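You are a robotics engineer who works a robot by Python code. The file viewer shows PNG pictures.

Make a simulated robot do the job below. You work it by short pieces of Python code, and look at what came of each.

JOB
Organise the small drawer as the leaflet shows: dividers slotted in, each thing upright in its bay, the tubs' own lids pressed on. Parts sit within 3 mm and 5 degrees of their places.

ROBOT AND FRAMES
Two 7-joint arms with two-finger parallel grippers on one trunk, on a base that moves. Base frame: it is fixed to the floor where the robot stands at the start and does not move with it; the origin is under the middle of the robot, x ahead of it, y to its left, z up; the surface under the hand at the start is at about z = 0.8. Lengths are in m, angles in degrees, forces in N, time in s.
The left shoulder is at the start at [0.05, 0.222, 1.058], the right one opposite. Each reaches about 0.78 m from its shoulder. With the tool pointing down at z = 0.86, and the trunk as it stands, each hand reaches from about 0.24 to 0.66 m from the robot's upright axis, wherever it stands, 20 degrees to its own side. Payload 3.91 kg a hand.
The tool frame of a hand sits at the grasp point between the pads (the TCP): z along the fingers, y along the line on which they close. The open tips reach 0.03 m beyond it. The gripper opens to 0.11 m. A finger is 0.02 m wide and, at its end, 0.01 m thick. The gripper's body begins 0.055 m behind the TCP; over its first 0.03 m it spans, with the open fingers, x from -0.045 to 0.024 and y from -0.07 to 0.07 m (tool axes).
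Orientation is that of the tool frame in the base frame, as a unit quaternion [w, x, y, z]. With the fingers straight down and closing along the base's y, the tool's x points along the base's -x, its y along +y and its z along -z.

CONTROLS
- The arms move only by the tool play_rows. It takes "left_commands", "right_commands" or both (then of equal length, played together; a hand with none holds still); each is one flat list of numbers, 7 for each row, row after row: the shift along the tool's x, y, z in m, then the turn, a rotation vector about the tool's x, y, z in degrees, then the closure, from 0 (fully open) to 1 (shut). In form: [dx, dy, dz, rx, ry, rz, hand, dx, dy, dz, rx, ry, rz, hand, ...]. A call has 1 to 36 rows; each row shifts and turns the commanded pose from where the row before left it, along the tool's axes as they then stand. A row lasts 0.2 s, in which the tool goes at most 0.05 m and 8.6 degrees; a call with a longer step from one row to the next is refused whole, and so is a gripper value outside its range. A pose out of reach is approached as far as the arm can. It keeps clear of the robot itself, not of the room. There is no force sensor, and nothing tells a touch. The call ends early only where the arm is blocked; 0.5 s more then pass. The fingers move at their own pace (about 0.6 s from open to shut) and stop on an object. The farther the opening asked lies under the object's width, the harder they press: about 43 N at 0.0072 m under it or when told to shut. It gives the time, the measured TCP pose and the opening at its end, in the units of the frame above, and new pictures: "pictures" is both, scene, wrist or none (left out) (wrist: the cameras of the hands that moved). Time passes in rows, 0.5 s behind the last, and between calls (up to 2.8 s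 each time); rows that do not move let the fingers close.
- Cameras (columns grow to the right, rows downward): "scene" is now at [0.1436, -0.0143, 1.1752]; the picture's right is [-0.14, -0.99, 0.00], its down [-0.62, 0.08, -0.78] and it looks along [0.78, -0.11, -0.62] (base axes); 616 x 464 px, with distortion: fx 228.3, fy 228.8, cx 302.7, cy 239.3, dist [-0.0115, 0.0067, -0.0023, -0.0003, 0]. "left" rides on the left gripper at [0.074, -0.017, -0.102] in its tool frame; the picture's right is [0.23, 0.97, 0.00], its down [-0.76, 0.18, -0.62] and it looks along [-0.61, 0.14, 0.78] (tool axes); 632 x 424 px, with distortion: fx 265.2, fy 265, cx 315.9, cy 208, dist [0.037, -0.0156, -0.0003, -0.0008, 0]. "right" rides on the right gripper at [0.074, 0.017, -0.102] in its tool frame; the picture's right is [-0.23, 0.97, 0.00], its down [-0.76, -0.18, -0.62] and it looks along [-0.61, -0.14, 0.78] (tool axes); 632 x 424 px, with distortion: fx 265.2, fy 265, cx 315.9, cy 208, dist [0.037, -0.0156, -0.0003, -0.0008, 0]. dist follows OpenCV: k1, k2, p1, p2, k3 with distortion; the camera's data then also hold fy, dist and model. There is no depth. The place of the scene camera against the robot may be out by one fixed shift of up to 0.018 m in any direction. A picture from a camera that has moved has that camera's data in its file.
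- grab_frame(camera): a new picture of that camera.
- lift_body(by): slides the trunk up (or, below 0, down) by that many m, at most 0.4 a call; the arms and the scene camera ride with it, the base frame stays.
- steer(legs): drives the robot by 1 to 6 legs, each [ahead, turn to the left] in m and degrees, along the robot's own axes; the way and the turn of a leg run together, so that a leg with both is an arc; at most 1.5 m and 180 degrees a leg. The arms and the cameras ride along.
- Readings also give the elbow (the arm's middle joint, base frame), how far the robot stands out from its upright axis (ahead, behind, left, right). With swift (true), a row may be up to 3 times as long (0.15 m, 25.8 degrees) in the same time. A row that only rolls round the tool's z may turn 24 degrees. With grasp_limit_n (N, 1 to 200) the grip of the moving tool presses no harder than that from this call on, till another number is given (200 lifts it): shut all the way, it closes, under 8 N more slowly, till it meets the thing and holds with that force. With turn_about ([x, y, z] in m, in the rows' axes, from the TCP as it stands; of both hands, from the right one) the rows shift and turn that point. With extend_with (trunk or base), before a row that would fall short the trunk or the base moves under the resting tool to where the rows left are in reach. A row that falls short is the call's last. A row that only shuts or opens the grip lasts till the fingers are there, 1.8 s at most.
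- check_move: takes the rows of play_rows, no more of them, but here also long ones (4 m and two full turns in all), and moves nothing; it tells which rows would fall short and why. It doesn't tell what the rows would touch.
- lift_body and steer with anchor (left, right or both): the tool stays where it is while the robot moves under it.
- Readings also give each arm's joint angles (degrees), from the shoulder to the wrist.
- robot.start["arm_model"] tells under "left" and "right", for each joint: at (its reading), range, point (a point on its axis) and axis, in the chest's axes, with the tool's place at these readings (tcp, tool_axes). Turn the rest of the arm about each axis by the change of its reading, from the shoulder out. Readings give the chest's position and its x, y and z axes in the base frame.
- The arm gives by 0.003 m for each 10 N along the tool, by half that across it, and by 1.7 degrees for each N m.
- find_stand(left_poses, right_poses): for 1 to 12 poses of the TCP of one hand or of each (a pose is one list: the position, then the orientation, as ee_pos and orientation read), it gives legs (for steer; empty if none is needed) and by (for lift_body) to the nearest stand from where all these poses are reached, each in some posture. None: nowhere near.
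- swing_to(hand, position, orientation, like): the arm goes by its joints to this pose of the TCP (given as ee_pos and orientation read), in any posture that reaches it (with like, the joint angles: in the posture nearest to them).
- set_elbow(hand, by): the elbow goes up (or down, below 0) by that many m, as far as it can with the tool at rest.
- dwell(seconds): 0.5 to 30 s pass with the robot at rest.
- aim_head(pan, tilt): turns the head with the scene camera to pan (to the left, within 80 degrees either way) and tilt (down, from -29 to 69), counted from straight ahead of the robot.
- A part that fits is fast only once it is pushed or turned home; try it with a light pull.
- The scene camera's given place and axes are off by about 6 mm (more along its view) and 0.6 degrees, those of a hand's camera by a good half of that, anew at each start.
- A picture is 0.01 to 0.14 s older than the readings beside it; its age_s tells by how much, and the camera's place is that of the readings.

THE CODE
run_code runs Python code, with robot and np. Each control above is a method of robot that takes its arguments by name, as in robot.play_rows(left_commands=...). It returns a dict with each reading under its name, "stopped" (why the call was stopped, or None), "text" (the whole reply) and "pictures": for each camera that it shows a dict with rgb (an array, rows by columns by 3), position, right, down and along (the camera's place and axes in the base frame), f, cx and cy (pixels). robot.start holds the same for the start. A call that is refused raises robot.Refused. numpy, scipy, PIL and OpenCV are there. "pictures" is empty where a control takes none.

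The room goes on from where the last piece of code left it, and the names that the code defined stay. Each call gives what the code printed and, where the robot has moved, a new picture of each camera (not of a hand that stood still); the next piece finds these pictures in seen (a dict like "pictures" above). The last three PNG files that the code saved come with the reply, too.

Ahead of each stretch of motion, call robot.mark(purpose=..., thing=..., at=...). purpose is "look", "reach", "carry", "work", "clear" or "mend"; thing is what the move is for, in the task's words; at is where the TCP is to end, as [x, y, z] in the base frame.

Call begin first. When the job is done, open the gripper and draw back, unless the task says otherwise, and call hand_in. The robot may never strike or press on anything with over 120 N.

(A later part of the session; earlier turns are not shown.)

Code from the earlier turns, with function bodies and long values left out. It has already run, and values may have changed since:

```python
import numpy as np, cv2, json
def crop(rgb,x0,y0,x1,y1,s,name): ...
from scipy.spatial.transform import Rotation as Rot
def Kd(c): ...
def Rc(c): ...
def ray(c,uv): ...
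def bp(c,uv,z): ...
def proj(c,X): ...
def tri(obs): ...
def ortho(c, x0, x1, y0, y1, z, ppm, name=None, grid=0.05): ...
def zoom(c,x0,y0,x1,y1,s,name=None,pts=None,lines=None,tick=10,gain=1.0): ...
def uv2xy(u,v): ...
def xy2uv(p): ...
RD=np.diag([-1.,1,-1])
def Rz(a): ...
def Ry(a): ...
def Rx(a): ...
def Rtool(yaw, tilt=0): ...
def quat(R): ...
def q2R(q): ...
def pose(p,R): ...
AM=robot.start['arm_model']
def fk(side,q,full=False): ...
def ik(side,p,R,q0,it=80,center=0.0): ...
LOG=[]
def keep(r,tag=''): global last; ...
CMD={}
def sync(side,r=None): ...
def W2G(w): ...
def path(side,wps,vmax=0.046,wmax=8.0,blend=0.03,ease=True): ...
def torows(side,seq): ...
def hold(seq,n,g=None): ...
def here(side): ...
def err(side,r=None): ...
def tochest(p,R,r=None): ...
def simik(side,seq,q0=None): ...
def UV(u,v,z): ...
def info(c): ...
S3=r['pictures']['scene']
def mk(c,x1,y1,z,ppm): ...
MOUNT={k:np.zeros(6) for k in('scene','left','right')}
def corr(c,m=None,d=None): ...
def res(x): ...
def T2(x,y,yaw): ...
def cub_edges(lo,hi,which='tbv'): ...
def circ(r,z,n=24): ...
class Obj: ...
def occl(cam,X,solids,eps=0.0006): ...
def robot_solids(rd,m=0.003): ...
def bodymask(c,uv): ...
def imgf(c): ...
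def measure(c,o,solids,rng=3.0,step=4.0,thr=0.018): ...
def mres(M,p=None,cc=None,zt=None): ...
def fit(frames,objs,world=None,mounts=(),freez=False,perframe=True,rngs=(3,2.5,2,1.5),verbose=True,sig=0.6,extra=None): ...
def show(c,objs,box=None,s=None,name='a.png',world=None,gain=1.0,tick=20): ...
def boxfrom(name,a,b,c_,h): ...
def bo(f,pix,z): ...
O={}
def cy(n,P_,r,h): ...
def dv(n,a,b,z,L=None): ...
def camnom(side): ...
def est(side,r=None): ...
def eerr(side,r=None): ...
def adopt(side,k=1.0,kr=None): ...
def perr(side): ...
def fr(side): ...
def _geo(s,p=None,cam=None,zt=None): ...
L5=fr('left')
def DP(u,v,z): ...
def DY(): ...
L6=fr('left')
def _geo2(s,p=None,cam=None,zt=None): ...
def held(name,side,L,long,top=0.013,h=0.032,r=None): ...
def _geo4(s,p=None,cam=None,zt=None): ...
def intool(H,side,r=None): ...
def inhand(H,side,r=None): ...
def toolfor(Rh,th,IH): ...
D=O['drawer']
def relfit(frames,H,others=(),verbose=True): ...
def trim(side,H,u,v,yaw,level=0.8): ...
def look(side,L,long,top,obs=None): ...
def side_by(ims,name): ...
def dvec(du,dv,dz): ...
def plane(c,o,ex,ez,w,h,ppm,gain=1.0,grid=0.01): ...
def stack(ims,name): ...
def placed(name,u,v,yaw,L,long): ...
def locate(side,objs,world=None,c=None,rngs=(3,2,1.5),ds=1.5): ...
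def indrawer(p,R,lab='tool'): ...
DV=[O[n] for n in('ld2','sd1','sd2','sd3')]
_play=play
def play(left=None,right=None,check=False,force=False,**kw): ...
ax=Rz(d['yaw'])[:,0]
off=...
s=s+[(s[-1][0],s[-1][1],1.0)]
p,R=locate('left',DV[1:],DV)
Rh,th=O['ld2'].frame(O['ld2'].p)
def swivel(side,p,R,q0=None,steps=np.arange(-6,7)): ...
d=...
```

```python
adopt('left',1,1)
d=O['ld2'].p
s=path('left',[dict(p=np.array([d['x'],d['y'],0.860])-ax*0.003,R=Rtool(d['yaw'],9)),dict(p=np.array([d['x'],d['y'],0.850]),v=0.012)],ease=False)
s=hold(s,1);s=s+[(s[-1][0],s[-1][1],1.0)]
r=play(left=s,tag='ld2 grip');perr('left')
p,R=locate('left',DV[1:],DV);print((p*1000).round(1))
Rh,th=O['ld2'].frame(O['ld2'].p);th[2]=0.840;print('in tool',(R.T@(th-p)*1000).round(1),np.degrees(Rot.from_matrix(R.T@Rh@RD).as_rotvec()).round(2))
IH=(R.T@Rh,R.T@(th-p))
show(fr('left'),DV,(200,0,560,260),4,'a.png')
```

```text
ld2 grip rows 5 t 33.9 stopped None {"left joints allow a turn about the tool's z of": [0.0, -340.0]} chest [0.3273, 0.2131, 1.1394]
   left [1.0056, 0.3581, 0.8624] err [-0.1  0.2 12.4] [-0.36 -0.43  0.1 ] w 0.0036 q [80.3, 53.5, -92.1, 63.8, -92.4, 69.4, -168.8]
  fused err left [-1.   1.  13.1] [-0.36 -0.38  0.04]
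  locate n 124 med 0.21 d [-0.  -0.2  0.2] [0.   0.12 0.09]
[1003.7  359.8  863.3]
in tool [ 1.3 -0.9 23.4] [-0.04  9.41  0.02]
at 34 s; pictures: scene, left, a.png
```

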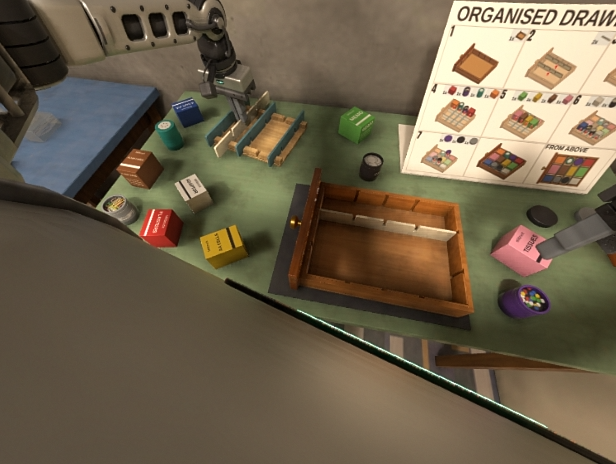

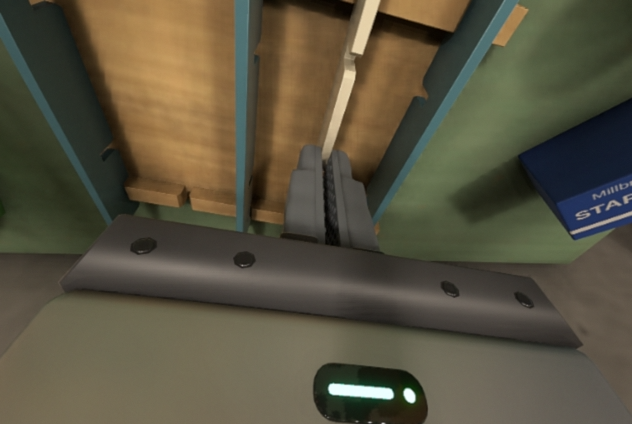

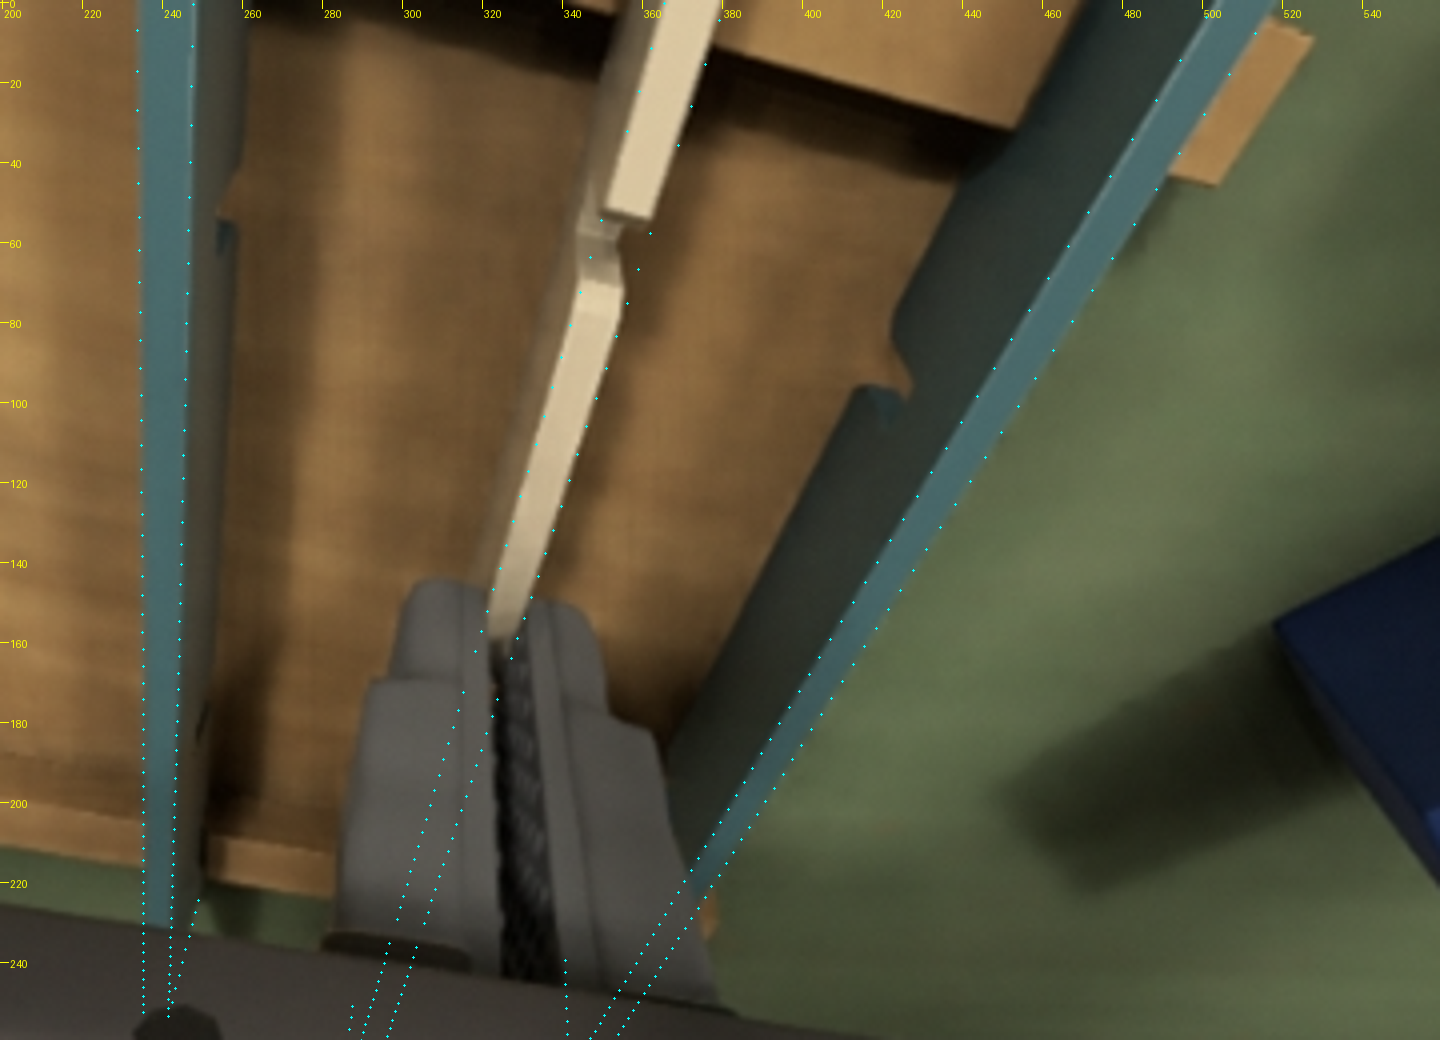

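```python
print(info(r['pictures']['left']));g=robot.grab_frame(camera='left')['pictures']['left'];print(info(g))
for q in s:print((q[0]*1000).round(1),q[2])
print(r['text'])
print(LOG[-2]['cmd']['left']['p'],LOG[-2]['left_ee_pos'])
zoom(fr('scene'),150,0,330,180,6.5,'a.png',gain=1.2)
for L_ in LOG[3:]:print(L_['t'],L_['chest position'],L_['robot x, y, heading'],L_['trunk travel left (down, up)'],L_['right_ee_pos'])
```

```text
{'position': [0.9154, 0.3823, 0.9519], 'right': [0.2032, 0.9783, -0.0412], 'down': [0.6653, -0.1071, 0.7389], 'along': [0.7184, -0.1775, -0.6726], 'age_s': 0.024}
{'position': [0.9154, 0.3823, 0.9519], 'right': [0.2032, 0.9783, -0.0412], 'down': [0.6653, -0.1071, 0.7389], 'along': [0.7184, -0.1775, -0.6726], 'age_s': 0.024}
[1001.5  359.7  861.8] 1.0
[1003.6  358.8  857.7] 1.0
[1005.7  357.9  850. ] 1.0
[1005.7  357.9  850. ] 1.0
[1005.7  357.9  850. ] 1.0
t: 33.9
left_ee_pos: [1.0056, 0.3581, 0.8624]
left_orientation: [0.081, 0.212, 0.974, -0.019]
left_width: 0.0036
left_joint angles: [80.3, 53.5, -92.1, 63.8, -92.4, 69.4, -168.8]
left_elbow: [0.7372, 0.5202, 1.1041]
right_ee_pos: [0.5545, -0.1439, 0.9899]
right_orientation: [0.002, -0.043, 0.999, -0.001]
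right_width: 0.0701
right_joint angles: [108.2, 61.3, -102.4, 124.6, -80.9, 88.1, -147.7]
right_elbow: [0.3167, -0.3021, 1.187]
left joints allow a turn about the tool's z of: [0.0, -340.0]
trunk travel left (down, up): [-0.38, 0.103]
robot x, y, heading: [0.3285, 0.2115, -24.9]
stands out: [0.586, 0.293, 0.508, 0.538]
chest position: [0.3273, 0.2131, 1.1394]
chest axes: [[0.9068, -0.4215, 0.0023], [0.4215, 0.9068, 0.0012], [-0.0026, -0.0001, 1.0]]
head pan, tilt: [25.0, 61.9]
[0.99659174 0.36202644 0.85      ] [0.9992, 0.3599, 0.8653]
10.6 [0.3305, 0.2136, 1.1364] [0.3284, 0.2115, -24.9] [-0.38, 0.103] [0.6742, -0.1511, 1.1983]
10.6 [0.3305, 0.2136, 1.1364] [0.3284, 0.2115, -24.9] [-0.38, 0.103] [0.6742, -0.1511, 1.1983]
12.5 [0.3301, 0.2145, 1.1353] [0.3285, 0.2114, -24.9] [-0.38, 0.103] [0.5564, -0.1438, 0.9898]
14.0 [0.3301, 0.2145, 1.1353] [0.3285, 0.2114, -24.9] [-0.38, 0.103] [0.5566, -0.1438, 0.9898]
15.7 [0.3301, 0.2146, 1.1353] [0.3285, 0.2114, -24.9] [-0.38, 0.103] [0.5566, -0.1438, 0.9897]
19.0 [0.3307, 0.214, 1.138] [0.3286, 0.2115, -24.9] [-0.38, 0.103] [0.5566, -0.1437, 0.9897]
21.4 [0.3306, 0.2139, 1.138] [0.3285, 0.2114, -24.9] [-0.38, 0.103] [0.5566, -0.1439, 0.9897]
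21.4 [0.3306, 0.2139, 1.138] [0.3285, 0.2114, -24.9] [-0.38, 0.103] [0.5566, -0.1439, 0.9897]
22.4 [0.3305, 0.2135, 1.1381] [0.3285, 0.2114, -24.9] [-0.38, 0.103] [0.5565, -0.1443, 0.9895]
22.4 [0.3305, 0.2135, 1.1381] [0.3285, 0.2114, -24.9] [-0.38, 0.103] [0.5565, -0.1443, 0.9895]
23.0 [0.3307, 0.2138, 1.138] [0.3286, 0.2114, -24.9] [-0.38, 0.103] [0.5566, -0.1439, 0.9896]
23.0 [0.3307, 0.2138, 1.138] [0.3286, 0.2114, -24.9] [-0.38, 0.103] [0.5566, -0.1439, 0.9896]
24.1 [0.3306, 0.2137, 1.138] [0.3285, 0.2114, -24.9] [-0.38, 0.103] [0.5565, -0.1441, 0.9897]
24.1 [0.3306, 0.2137, 1.138] [0.3285, 0.2114, -24.9] [-0.38, 0.103] [0.5565, -0.1441, 0.9897]
25.5 [0.3307, 0.214, 1.138] [0.3285, 0.2114, -24.9] [-0.38, 0.103] [0.5566, -0.1438, 0.9898]
25.5 [0.3307, 0.214, 1.138] [0.3285, 0.2114, -24.9] [-0.38, 0.103] [0.5566, -0.1438, 0.9898]
25.9 [0.3307, 0.2138, 1.1394] [0.3285, 0.2115, -24.9] [-0.38, 0.103] [0.5562, -0.1434, 0.9901]
26.7 [0.3302, 0.2145, 1.1375] [0.3285, 0.2114, -24.9] [-0.38, 0.103] [0.5566, -0.1441, 0.9897]
27.5 [0.3301, 0.2148, 1.1376] [0.3285, 0.2114, -24.9] [-0.38, 0.103] [0.5565, -0.1438, 0.9897]
28.9 [0.3301, 0.2148, 1.1376] [0.3285, 0.2114, -24.9] [-0.38, 0.103] [0.5566, -0.1438, 0.9897]
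32.0 [0.3304, 0.214, 1.139] [0.3285, 0.2114, -24.9] [-0.38, 0.103] [0.5565, -0.144, 0.9897]
32.8 [0.3305, 0.2142, 1.1391] [0.3286, 0.2114, -24.9] [-0.38, 0.103] [0.5567, -0.1438, 0.9898]
33.9 [0.3273, 0.2131, 1.1394] [0.3285, 0.2115, -24.9] [-0.38, 0.103] [0.5545, -0.1439, 0.9899]
at 34 s; pictures: a.png
```

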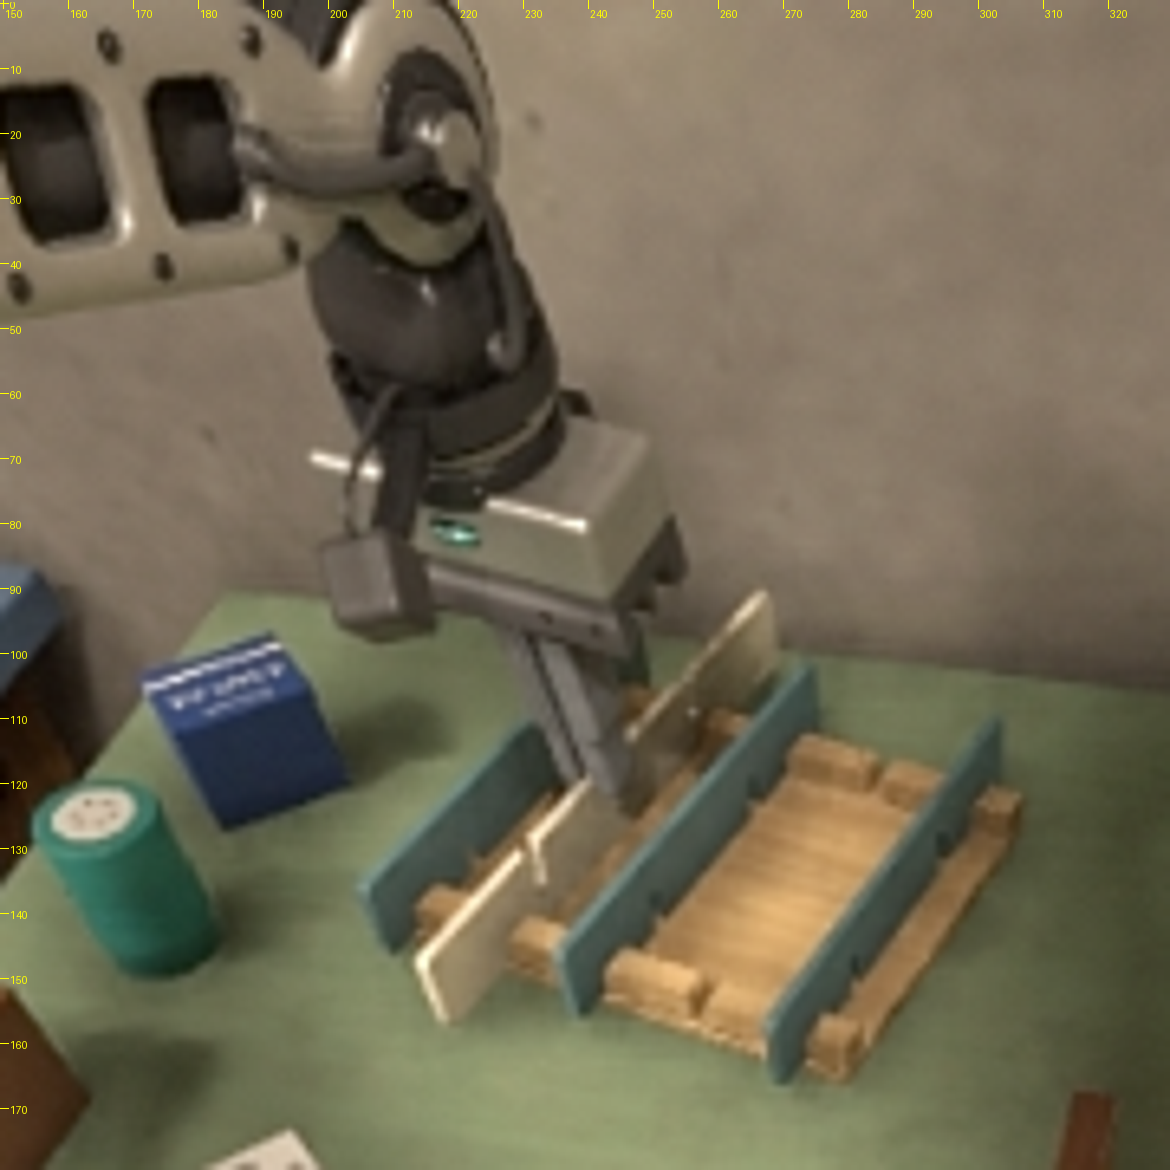

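```python
import re
_play0=_play
def _play(left=None,right=None,**kw):
    r=_play0(left,right,**kw)
    if kw.get('check'):return r
    bad=[k for k in r if 'out of reach' in k or 'short' in k or 'block' in k]
    if bad or r['stopped']:
        for s in('left','right'):
            if (left if s=='left' else right): sync(s,r);CMD[s]['g']=W2G(r[s+'_width']) if CMD[s]['g']<0.99 or r[s+'_width']>0.07 else None
        raise RuntimeError('ended early: %s %s'%(r['stopped'],{k:r[k] for k in bad}))
    return r
robot.mark(purpose="mend",thing="second long divider",at=[1.0057,0.3579,0.851])
c=CMD['left'];go=W2G(0.02)
s=[(c['p']+[0,0,0.009],c['R'],1.0),(c['p']+[0,0,0.009],c['R'],go),(c['p'],c['R'],go),(c['p'],c['R'],go),(c['p'],c['R'],1.0)]
r=play(left=s,tag='ld2 grip2');perr('left')
p,R=locate('left',DV[1:],DV);print((p*1000).round(1))
Rh,th=O['ld2'].frame(O['ld2'].p);th[2]=0.8395;print('in tool',(R.T@(th-p)*1000).round(1),np.degrees(Rot.from_matrix(R.T@Rh@RD).as_rotvec()).round(2))
IH=(R.T@Rh,R.T@(th-p))
show(fr('left'),DV,(200,0,560,260),4,'a.png')
```

```text
ld2 grip2 rows 5 t 35.6 stopped None {"left joints allow a turn about the tool's z of": [0.0, -340.0]} chest [0.3296, 0.2131, 1.1388]
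   left [1.0057, 0.3555, 0.8525] err [ 0.  -2.4  2.5] [-0.38  0.04  0.08] w 0.0041 q [79.3, 52.7, -92.2, 63.0, -92.3, 68.5, -168.8]
  fused err left [-0.1 -2.7  1.8] [-0.37  0.02  0.05]
  locate n 64 med 0.38 d [-0.5  0.7 -0.8] [-0.01  0.06  0.07]
[1005.3  354.5  852.1]
in tool [ 3.   3.2 12.3] [-0.23  9.14  0.03]
at 36 s; pictures: scene, left, a.png
```

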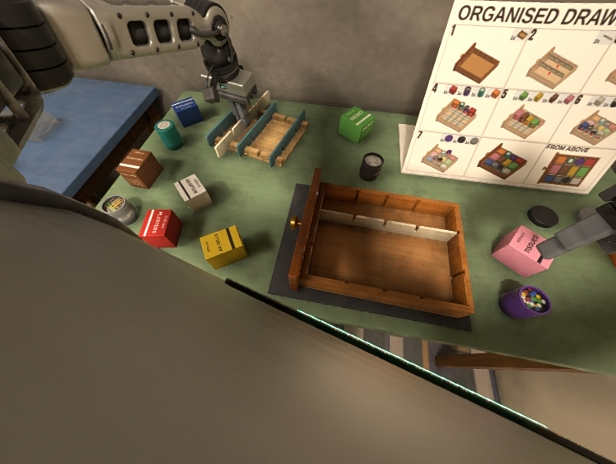

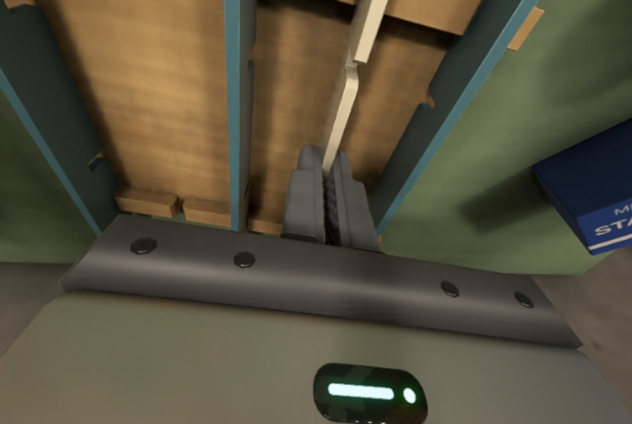

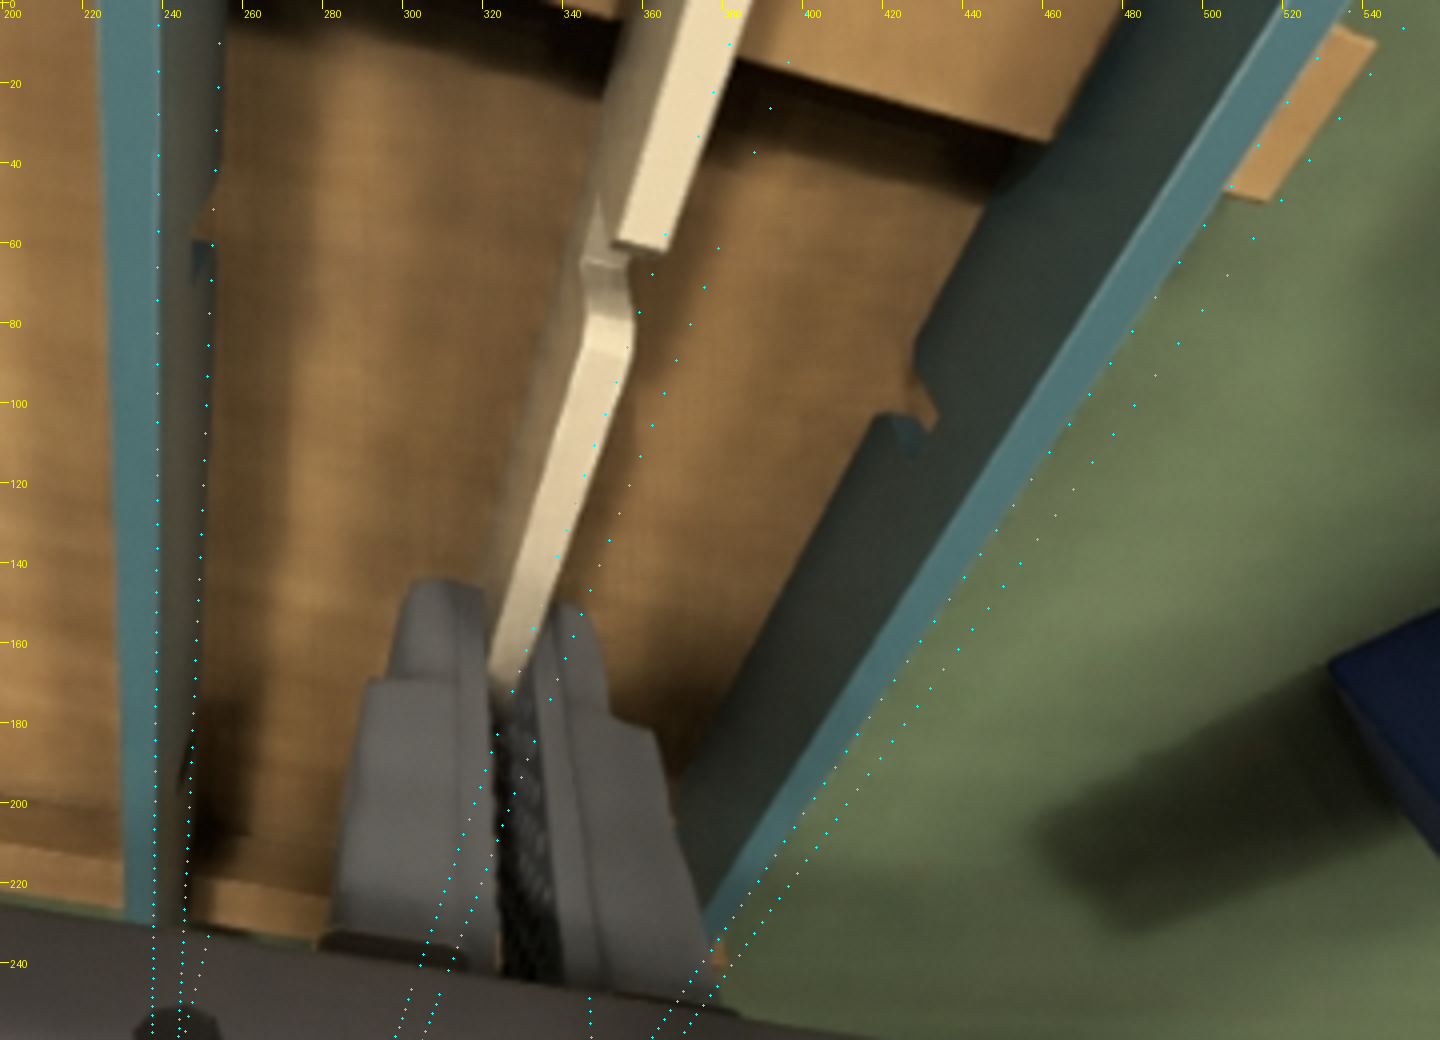

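```python
def toolpose(c):
    side=c['cam'];ps,Rs=camnom(side);m=MOUNT[side];Rm=Rs@Rot.from_rotvec(m[3:]).as_matrix();pm=ps+Rs@m[:3]
    cc=corr(c);R=Rc(cc)@Rm.T;return cc['position']-R@pm,R
def fit_inhand(c,IH,L,long,free=('dx','dy'),rngs=(4,3,2,1.5)):
    p,R=toolpose(c);R0_=R@IH[0];t0=p+R@IH[1]
    o=Obj('ih','div',dx=0.,dy=0.,dz=0.,L=L,t=0.005,h=0.031,zt=0.);o.T=lambda q:(R0_,t0+R0_@np.array([q['dx'],q['dy'],q['dz']]));o.which='t'
    if long:o.p.update(pit=0.061,mo=0.0095)
    o.fixed=set(o.p)-set(free);g=dict(c);g['world']=[o];g.setdefault('d',np.zeros(6))
    fit([g],[o],perframe=False,rngs=rngs);Rh,th=o.frame(o.p);IH2=(IH[0],R.T@(th-p));print('  in tool',(IH2[1]*1000).round(1));return IH2,o
IH1,o=fit_inhand(L6,(RD.copy(),np.array([-0.001,0,0.0132])),0.27,True)
Rrel=Rot.from_rotvec([0,np.radians(9.1),0]).as_matrix()@RD
IH=(Rrel,np.array([0.003,0.0,0.0123]))
IH,o=fit_inhand(fr('left'),IH,0.27,True)
show(fr('left'),[o],(280,0,420,200),5,'a.png')
IH=(IH[0],IH[1]*[1,0,1])
adopt('left',0.7,0.5)
p0=CMD['left']['p']
p,R=toolfor(Rz(DY()+90),DP(0.041-0.081,0,0.8477+0.031+0.007),IH)
s=path('left',[dict(p=p0+[0,0,0.035],v=0.02),dict(p=p0+[-0.01,0,0.10]),dict(p=DP(0.0,0.07,0.965),R=Rtool(55,9)),dict(p=p+[0,0,0.03],R=R),dict(p=p,v=0.015)])
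s=hold(s,1)
robot.mark(purpose="carry",thing="second long divider",at=list(DP(-0.04,0,0.856)))
r=play(left=s,tag='ld2 above');perr('left')
pt,Rt=locate('left',[D,O['p1'],O['mat']]);indrawer(pt+Rt@IH[1],Rt@IH[0]@RD,'divider(cam)');pe,Re=est('left');indrawer(pe+Re@IH[1],Re@IH[0]@RD,'divider(read)')
```

```text
ih dx=-0.1(0.2) dy=-1.0(0.1) n 60 med 0.11
  in tool [-0.9 -1.  13.2]
ih dx=0.0(0.2) dy=-1.0(0.1) n 60 med 0.1
  in tool [ 3.  -1.  12.3]
ld2 above rows 21 t 40.2 stopped None {"left joints allow a turn about the tool's z of": [190.0, -150.0]} chest [0.3315, 0.2144, 1.14]
   left [0.5952, 0.0528, 0.9028] err [-2.1  2.3  4.5] [ 0.42 -0.29 -0.27] w 0.0041 q [85.7, 3.5, -95.8, 103.3, -92.1, 94.1, 23.0]
  fused err left [-1.3  2.4  4.3] [ 0.45 -0.28 -0.24]
  locate n 35 med 0.35 d [-0.6 -0.8 -0.8] [ 0.03 -0.03 -0.01]
   divider(cam) in drawer: u,v,z [-40.1   1.4 889.7] yaw,pitch,roll [89.77 -0.51 -0.21]
   divider(read) in drawer: u,v,z [-41.8   2.1 890. ] yaw,pitch,roll [89.76 -0.5  -0.18]
at 40 s; pictures: scene, left, a.png
```

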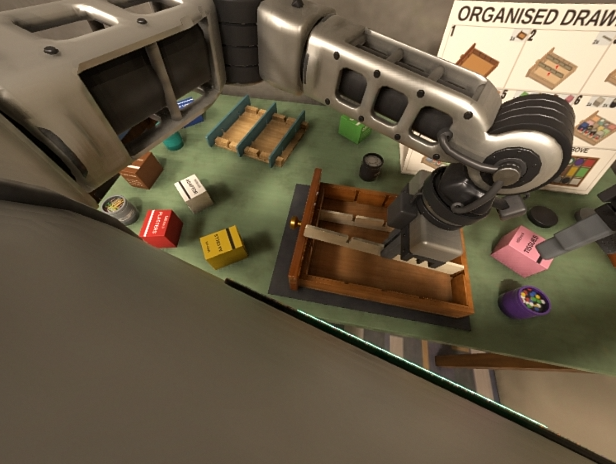

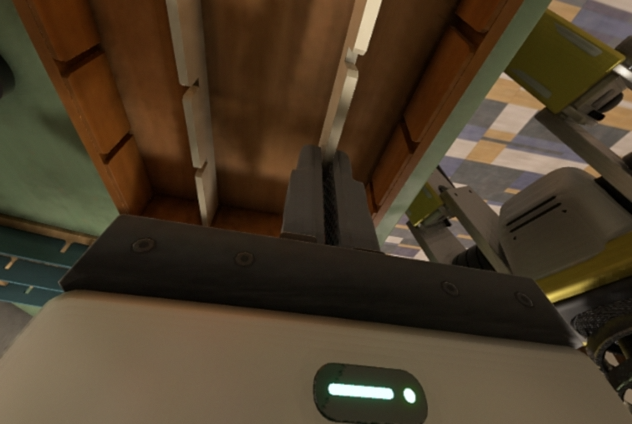

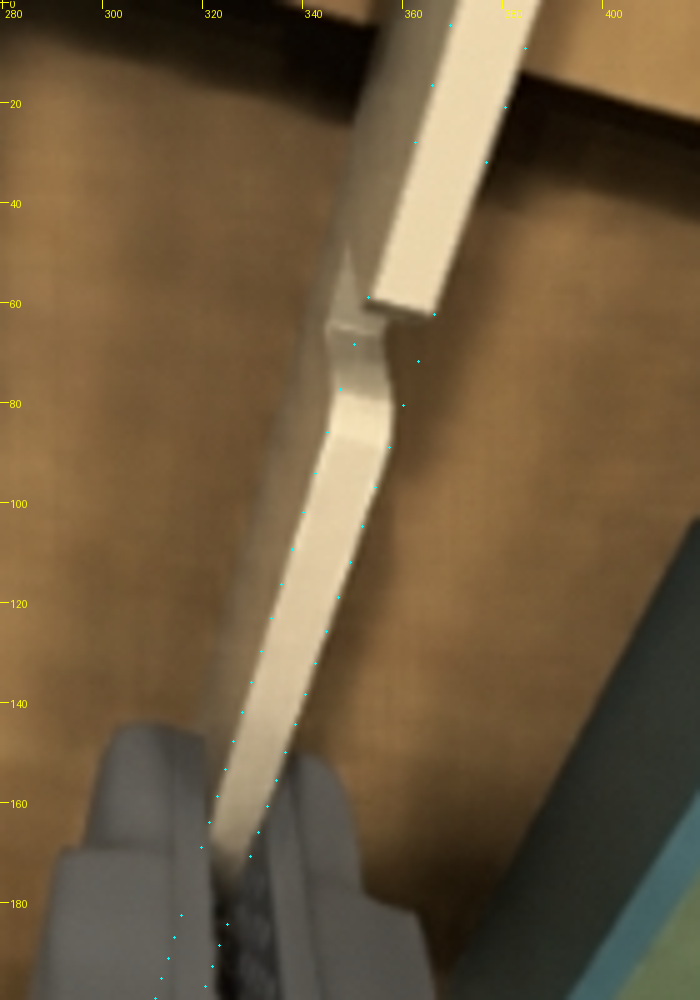

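```python
c=fr('left');cc=corr(c)
so=robot_solids(c['rd'])
for o in(D,O['p1']):
    for nm,S_ in(('none',[]),('robot',so),('drawer',D.geo()[1])):
        M=measure(c,o,S_,3);print(o.name,nm,0 if M is None else len(M['idx']))
print(cc['position'],[ (np.round(R.T@(cc['position']-t),3)) for R,t,lo,hi in so[4::5]])
show(c,[D,O['p1']],(0,0,632,260),2.4,'a.png',gain=1.5)
```

```text
drawer none 80
drawer robot 58
drawer drawer 67
p1 none 36
p1 robot 31
p1 drawer 31
[ 0.5983708  -0.04015803  0.99325521] [array([ 0.074, -0.023, -0.104]), array([-0.051,  0.099, -0.003])]
at 40 s; pictures: a.png
```

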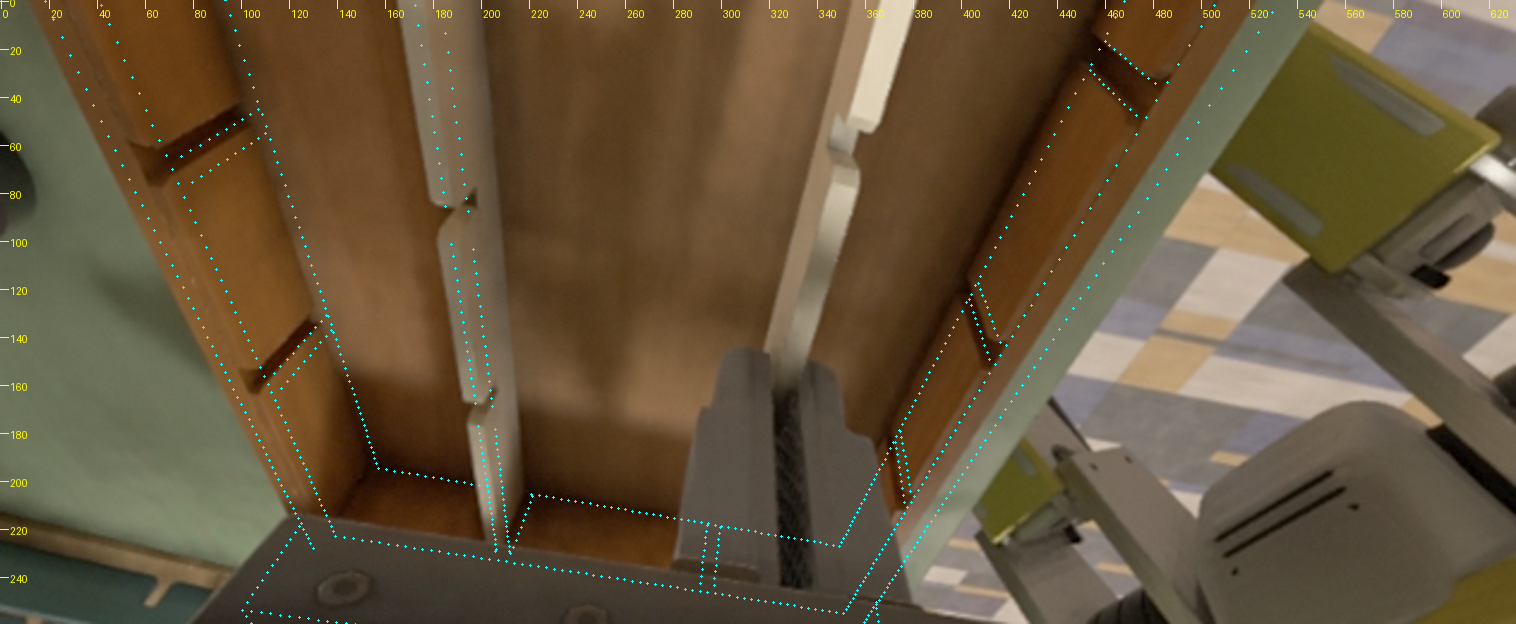

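```python
def grab(side,tag='g'):
    g=robot.grab_frame(camera=side)['pictures'][side];g=dict(g);g['cam']=side;g['tag']=tag;g['rd']=LOG[-1]
    if side=='scene':g['mask']=S3['mask']
    return g
g=grab('left');print(info(g),info(c));print(np.abs(g['rgb'].astype(float)-c['rgb']).mean())
gs=grab('scene');gr=grab('right')
g['d']=np.zeros(6)
pt,Rt=locate('left',[D,O['p1'],O['mat']],c=g,rngs=(9,7,5,3,2,1.5),ds=6)
indrawer(pt,Rt);indrawer(*est('left'))
show(g,[D,O['p1']],(0,0,632,260),2.4,'a.png',gain=1.5)
H=held('h','left',0.27,True);Rh=Rt@IH[0];th=pt+Rt@IH[1];e=Rot.from_matrix(Rh).as_euler('ZYX',degrees=True);H.p.update(x=th[0],y=th[1],z=th[2],yaw=e[0],pitch=e[1],roll=e[2],h=0.031)
gs['d']=S3['d'].copy()
show(gs,[D,O['p1'],H],(280,170,490,320),7,'b.png',gain=1.3);show(gr,[D,O['p1'],H],(330,0,632,250),4.6,'c.png',gain=1.5)
```

```text
{'position': [0.5935, -0.0385, 0.9903], 'right': [-0.999, -0.0119, -0.0418], 'down': [-0.039, 0.6704, 0.7411], 'along': [0.0193, 0.7419, -0.6701], 'age_s': 0.028} {'position': [0.5935, -0.0385, 0.9903], 'right': [-0.999, -0.0119, -0.0418], 'down': [-0.039, 0.6704, 0.7411], 'along': [0.0193, 0.7419, -0.6701], 'age_s': 0.028}
3.949869636175464
  locate n 229 med 0.14 d [2.2 0.7 0. ] [-0.    0.07 -0.02]
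   tool in drawer: u,v,z [-43.6   3.2 902.9] yaw,pitch,roll [89.88 -9.63 -0.14]
   tool in drawer: u,v,z [-41.8   3.  902.6] yaw,pitch,roll [89.79 -9.6  -0.19]
at 40 s; pictures: a.png, b.png, c.png
```

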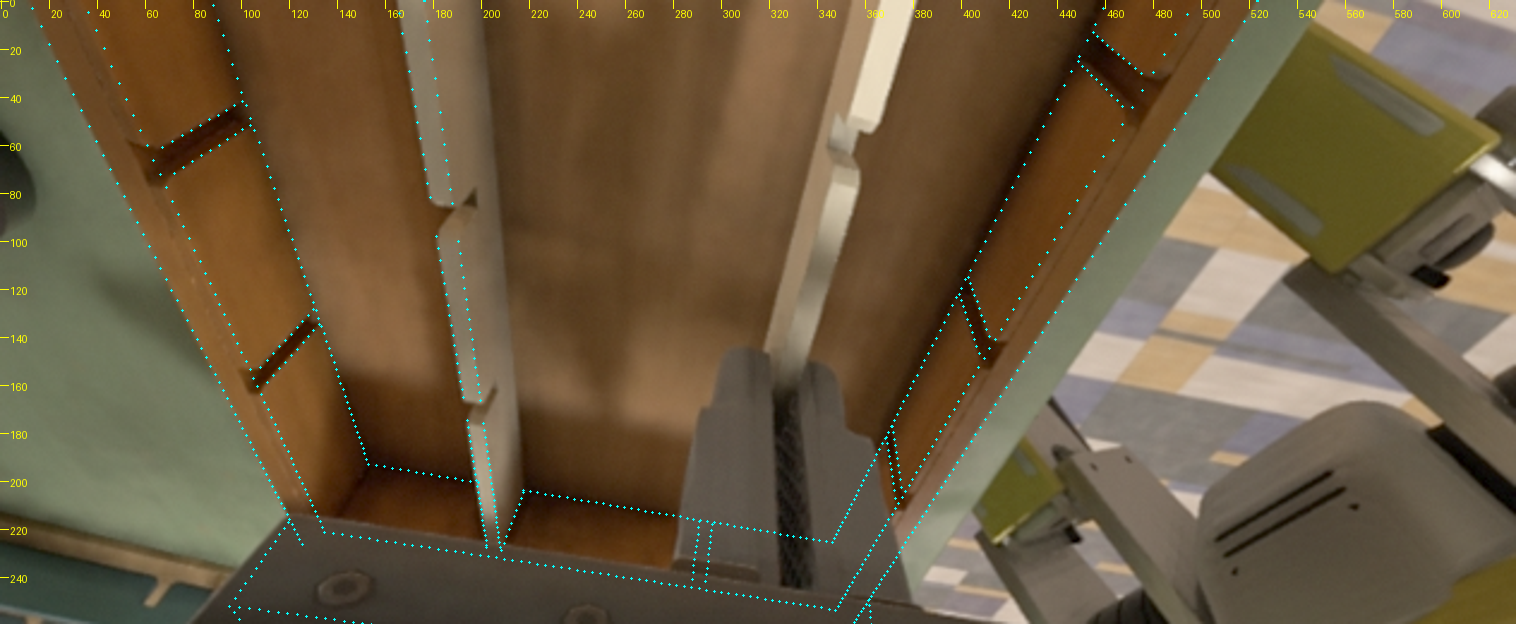

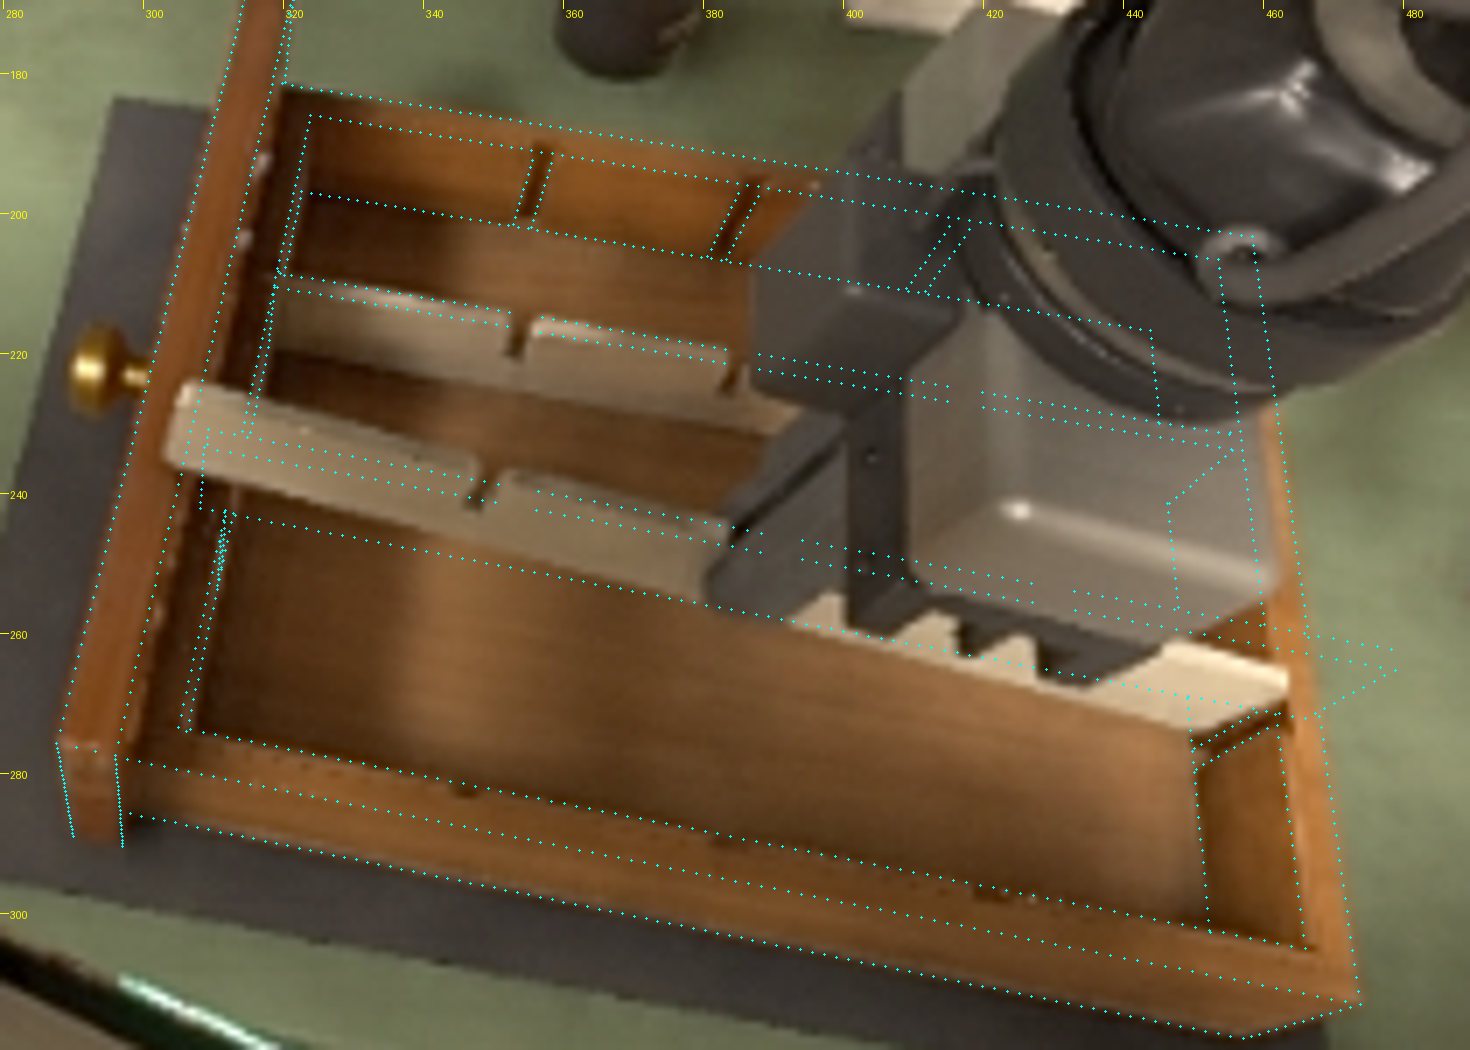

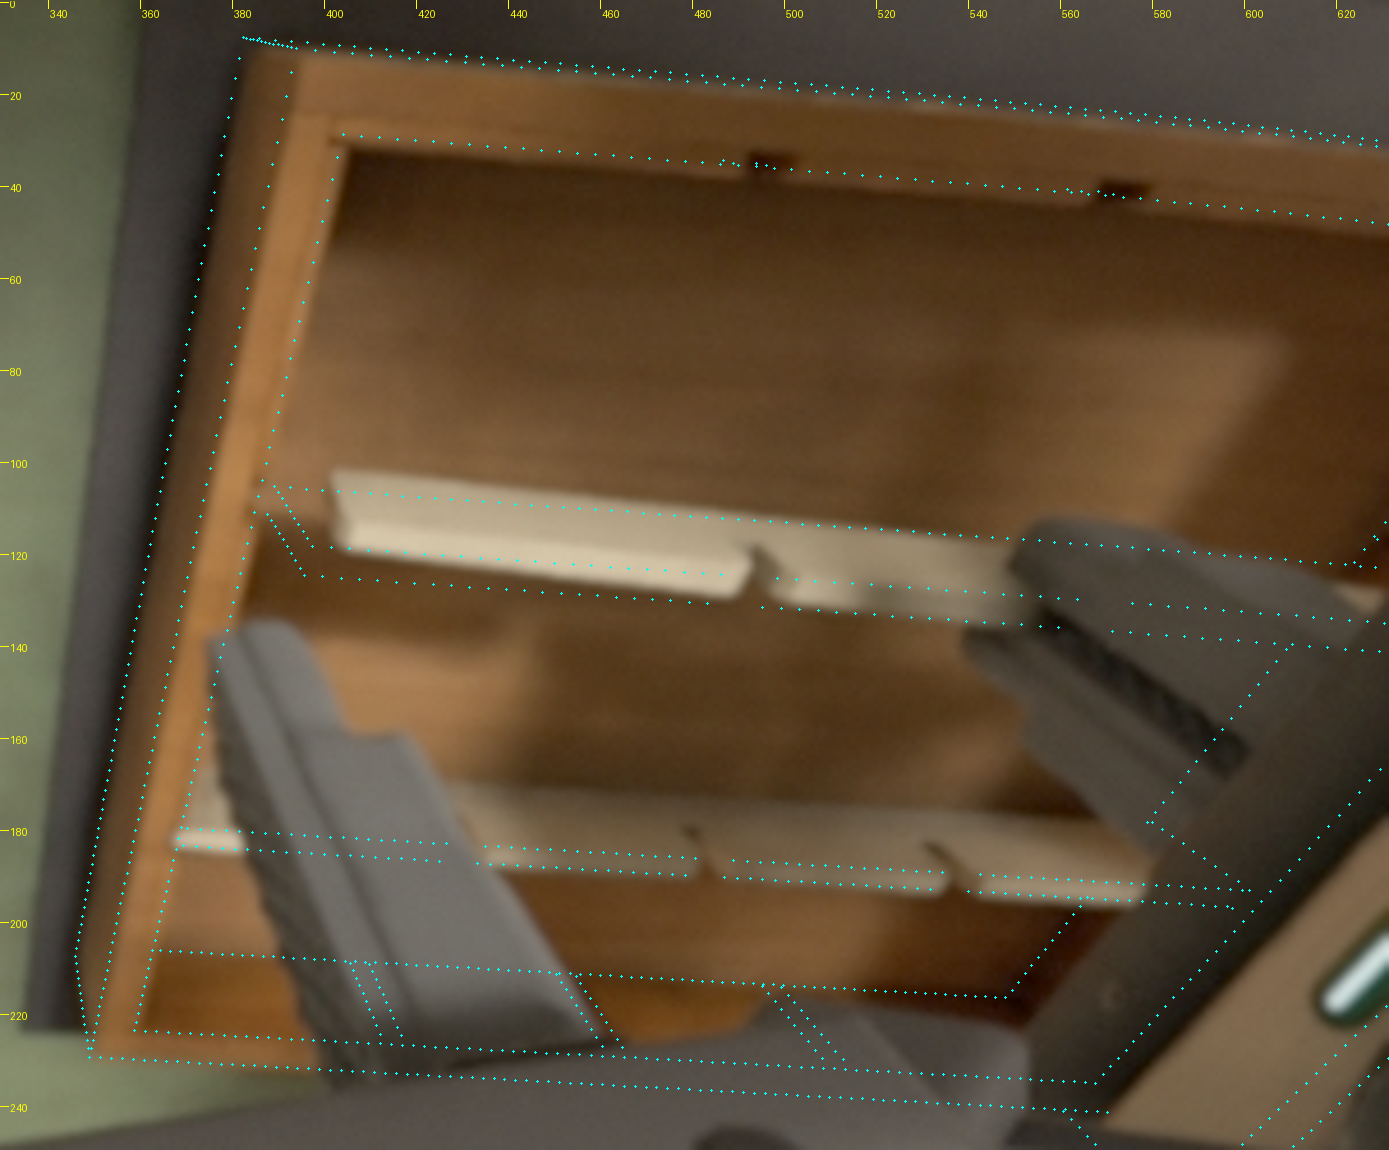

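```python
def fitdrawer(frames,others=()):
    sv=set(D.fixed);D.fixed=set(D.p)-{'x','y','yaw'};St=[O['mat']]+list(others);svo=[set(o.fixed) for o in St]
    for o in St:o.fixed=set(o.p)
    for c in frames:c['world']=[D]+St+OCC;c.setdefault('d',np.zeros(6))
    fit(frames,[D]+St,rngs=(3,2,1.5),verbose=False);D.fixed=sv
    for o,f in zip(St,svo):o.fixed=f
    print('drawer',round(D.p['x']*1000,1),round(D.p['y']*1000,1),round(D.p['yaw'],2),[(c['cam'],(c['d'][:3]*1000).round(1).tolist()) for c in frames])
Rd,td=D.frame(D.p)
H.p.update(pitch=-8.0,yaw=DY()+90,roll=0.);q=DP(-0.042,0.008,0.889);H.p.update(x=q[0],y=q[1],z=q[2]);H.prior['roll']=(0,0.3)
OCC=[H]
gs['mask']=lambda uv:S3['mask'](uv)|((uv[:,0]>385)&(uv[:,1]<262)&(uv[:,0]<530))
fitdrawer([gs,gr],[O[n] for n in('p1','white','red','yellow','ptub','brown')])
gs['mask']=lambda uv:S3['mask'](uv)|((uv[:,0]>385)&(uv[:,1]<255)&(uv[:,0]<530))
for c_ in(gs,gr,g):c_['world']=[D,O['p1'],H]
fit([gs,gr],[H],perframe=False,rngs=(5,4,3,2,1.5))
fit([gs,gr,g],[H],perframe=False,rngs=(4,3,2,1.5))
indrawer(H.frame(H.p)[1],H.frame(H.p)[0]@RD,'divider');intool(H,'left')
show(gs,[D,O['p1'],H],(280,170,490,320),7,'b.png',gain=1.3);show(gr,[D,O['p1'],H],(330,0,632,250),3,'c.png',gain=1.5);show(g,[H],(280,0,420,200),4,'a.png')
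```

```text
drawer 636.2 41.3 -12.06 [('scene', [0.1, -0.2, 0.3]), ('right', [-0.9, -0.3, -0.7])]
h x=596.3(0.6) y=59.9(0.5) z=891.0(1.2) yaw=77.56(0.37) pitch=-7.93(0.85) roll=0.18(0.25) n 151 med 0.16
h x=596.7(0.2) y=60.1(0.2) z=890.1(0.3) yaw=77.66(0.14) pitch=-8.32(0.32) roll=0.05(0.23) n 218 med 0.19
   divider in drawer: u,v,z [-42.6  10.1 890.1] yaw,pitch,roll [ 8.972e+01 -8.320e+00  5.000e-02]
in tool: top centre [-5.1  0.9 13.5] rot [-0.23  1.28  0.08]
at 40 s; pictures: b.png, c.png, a.png
```

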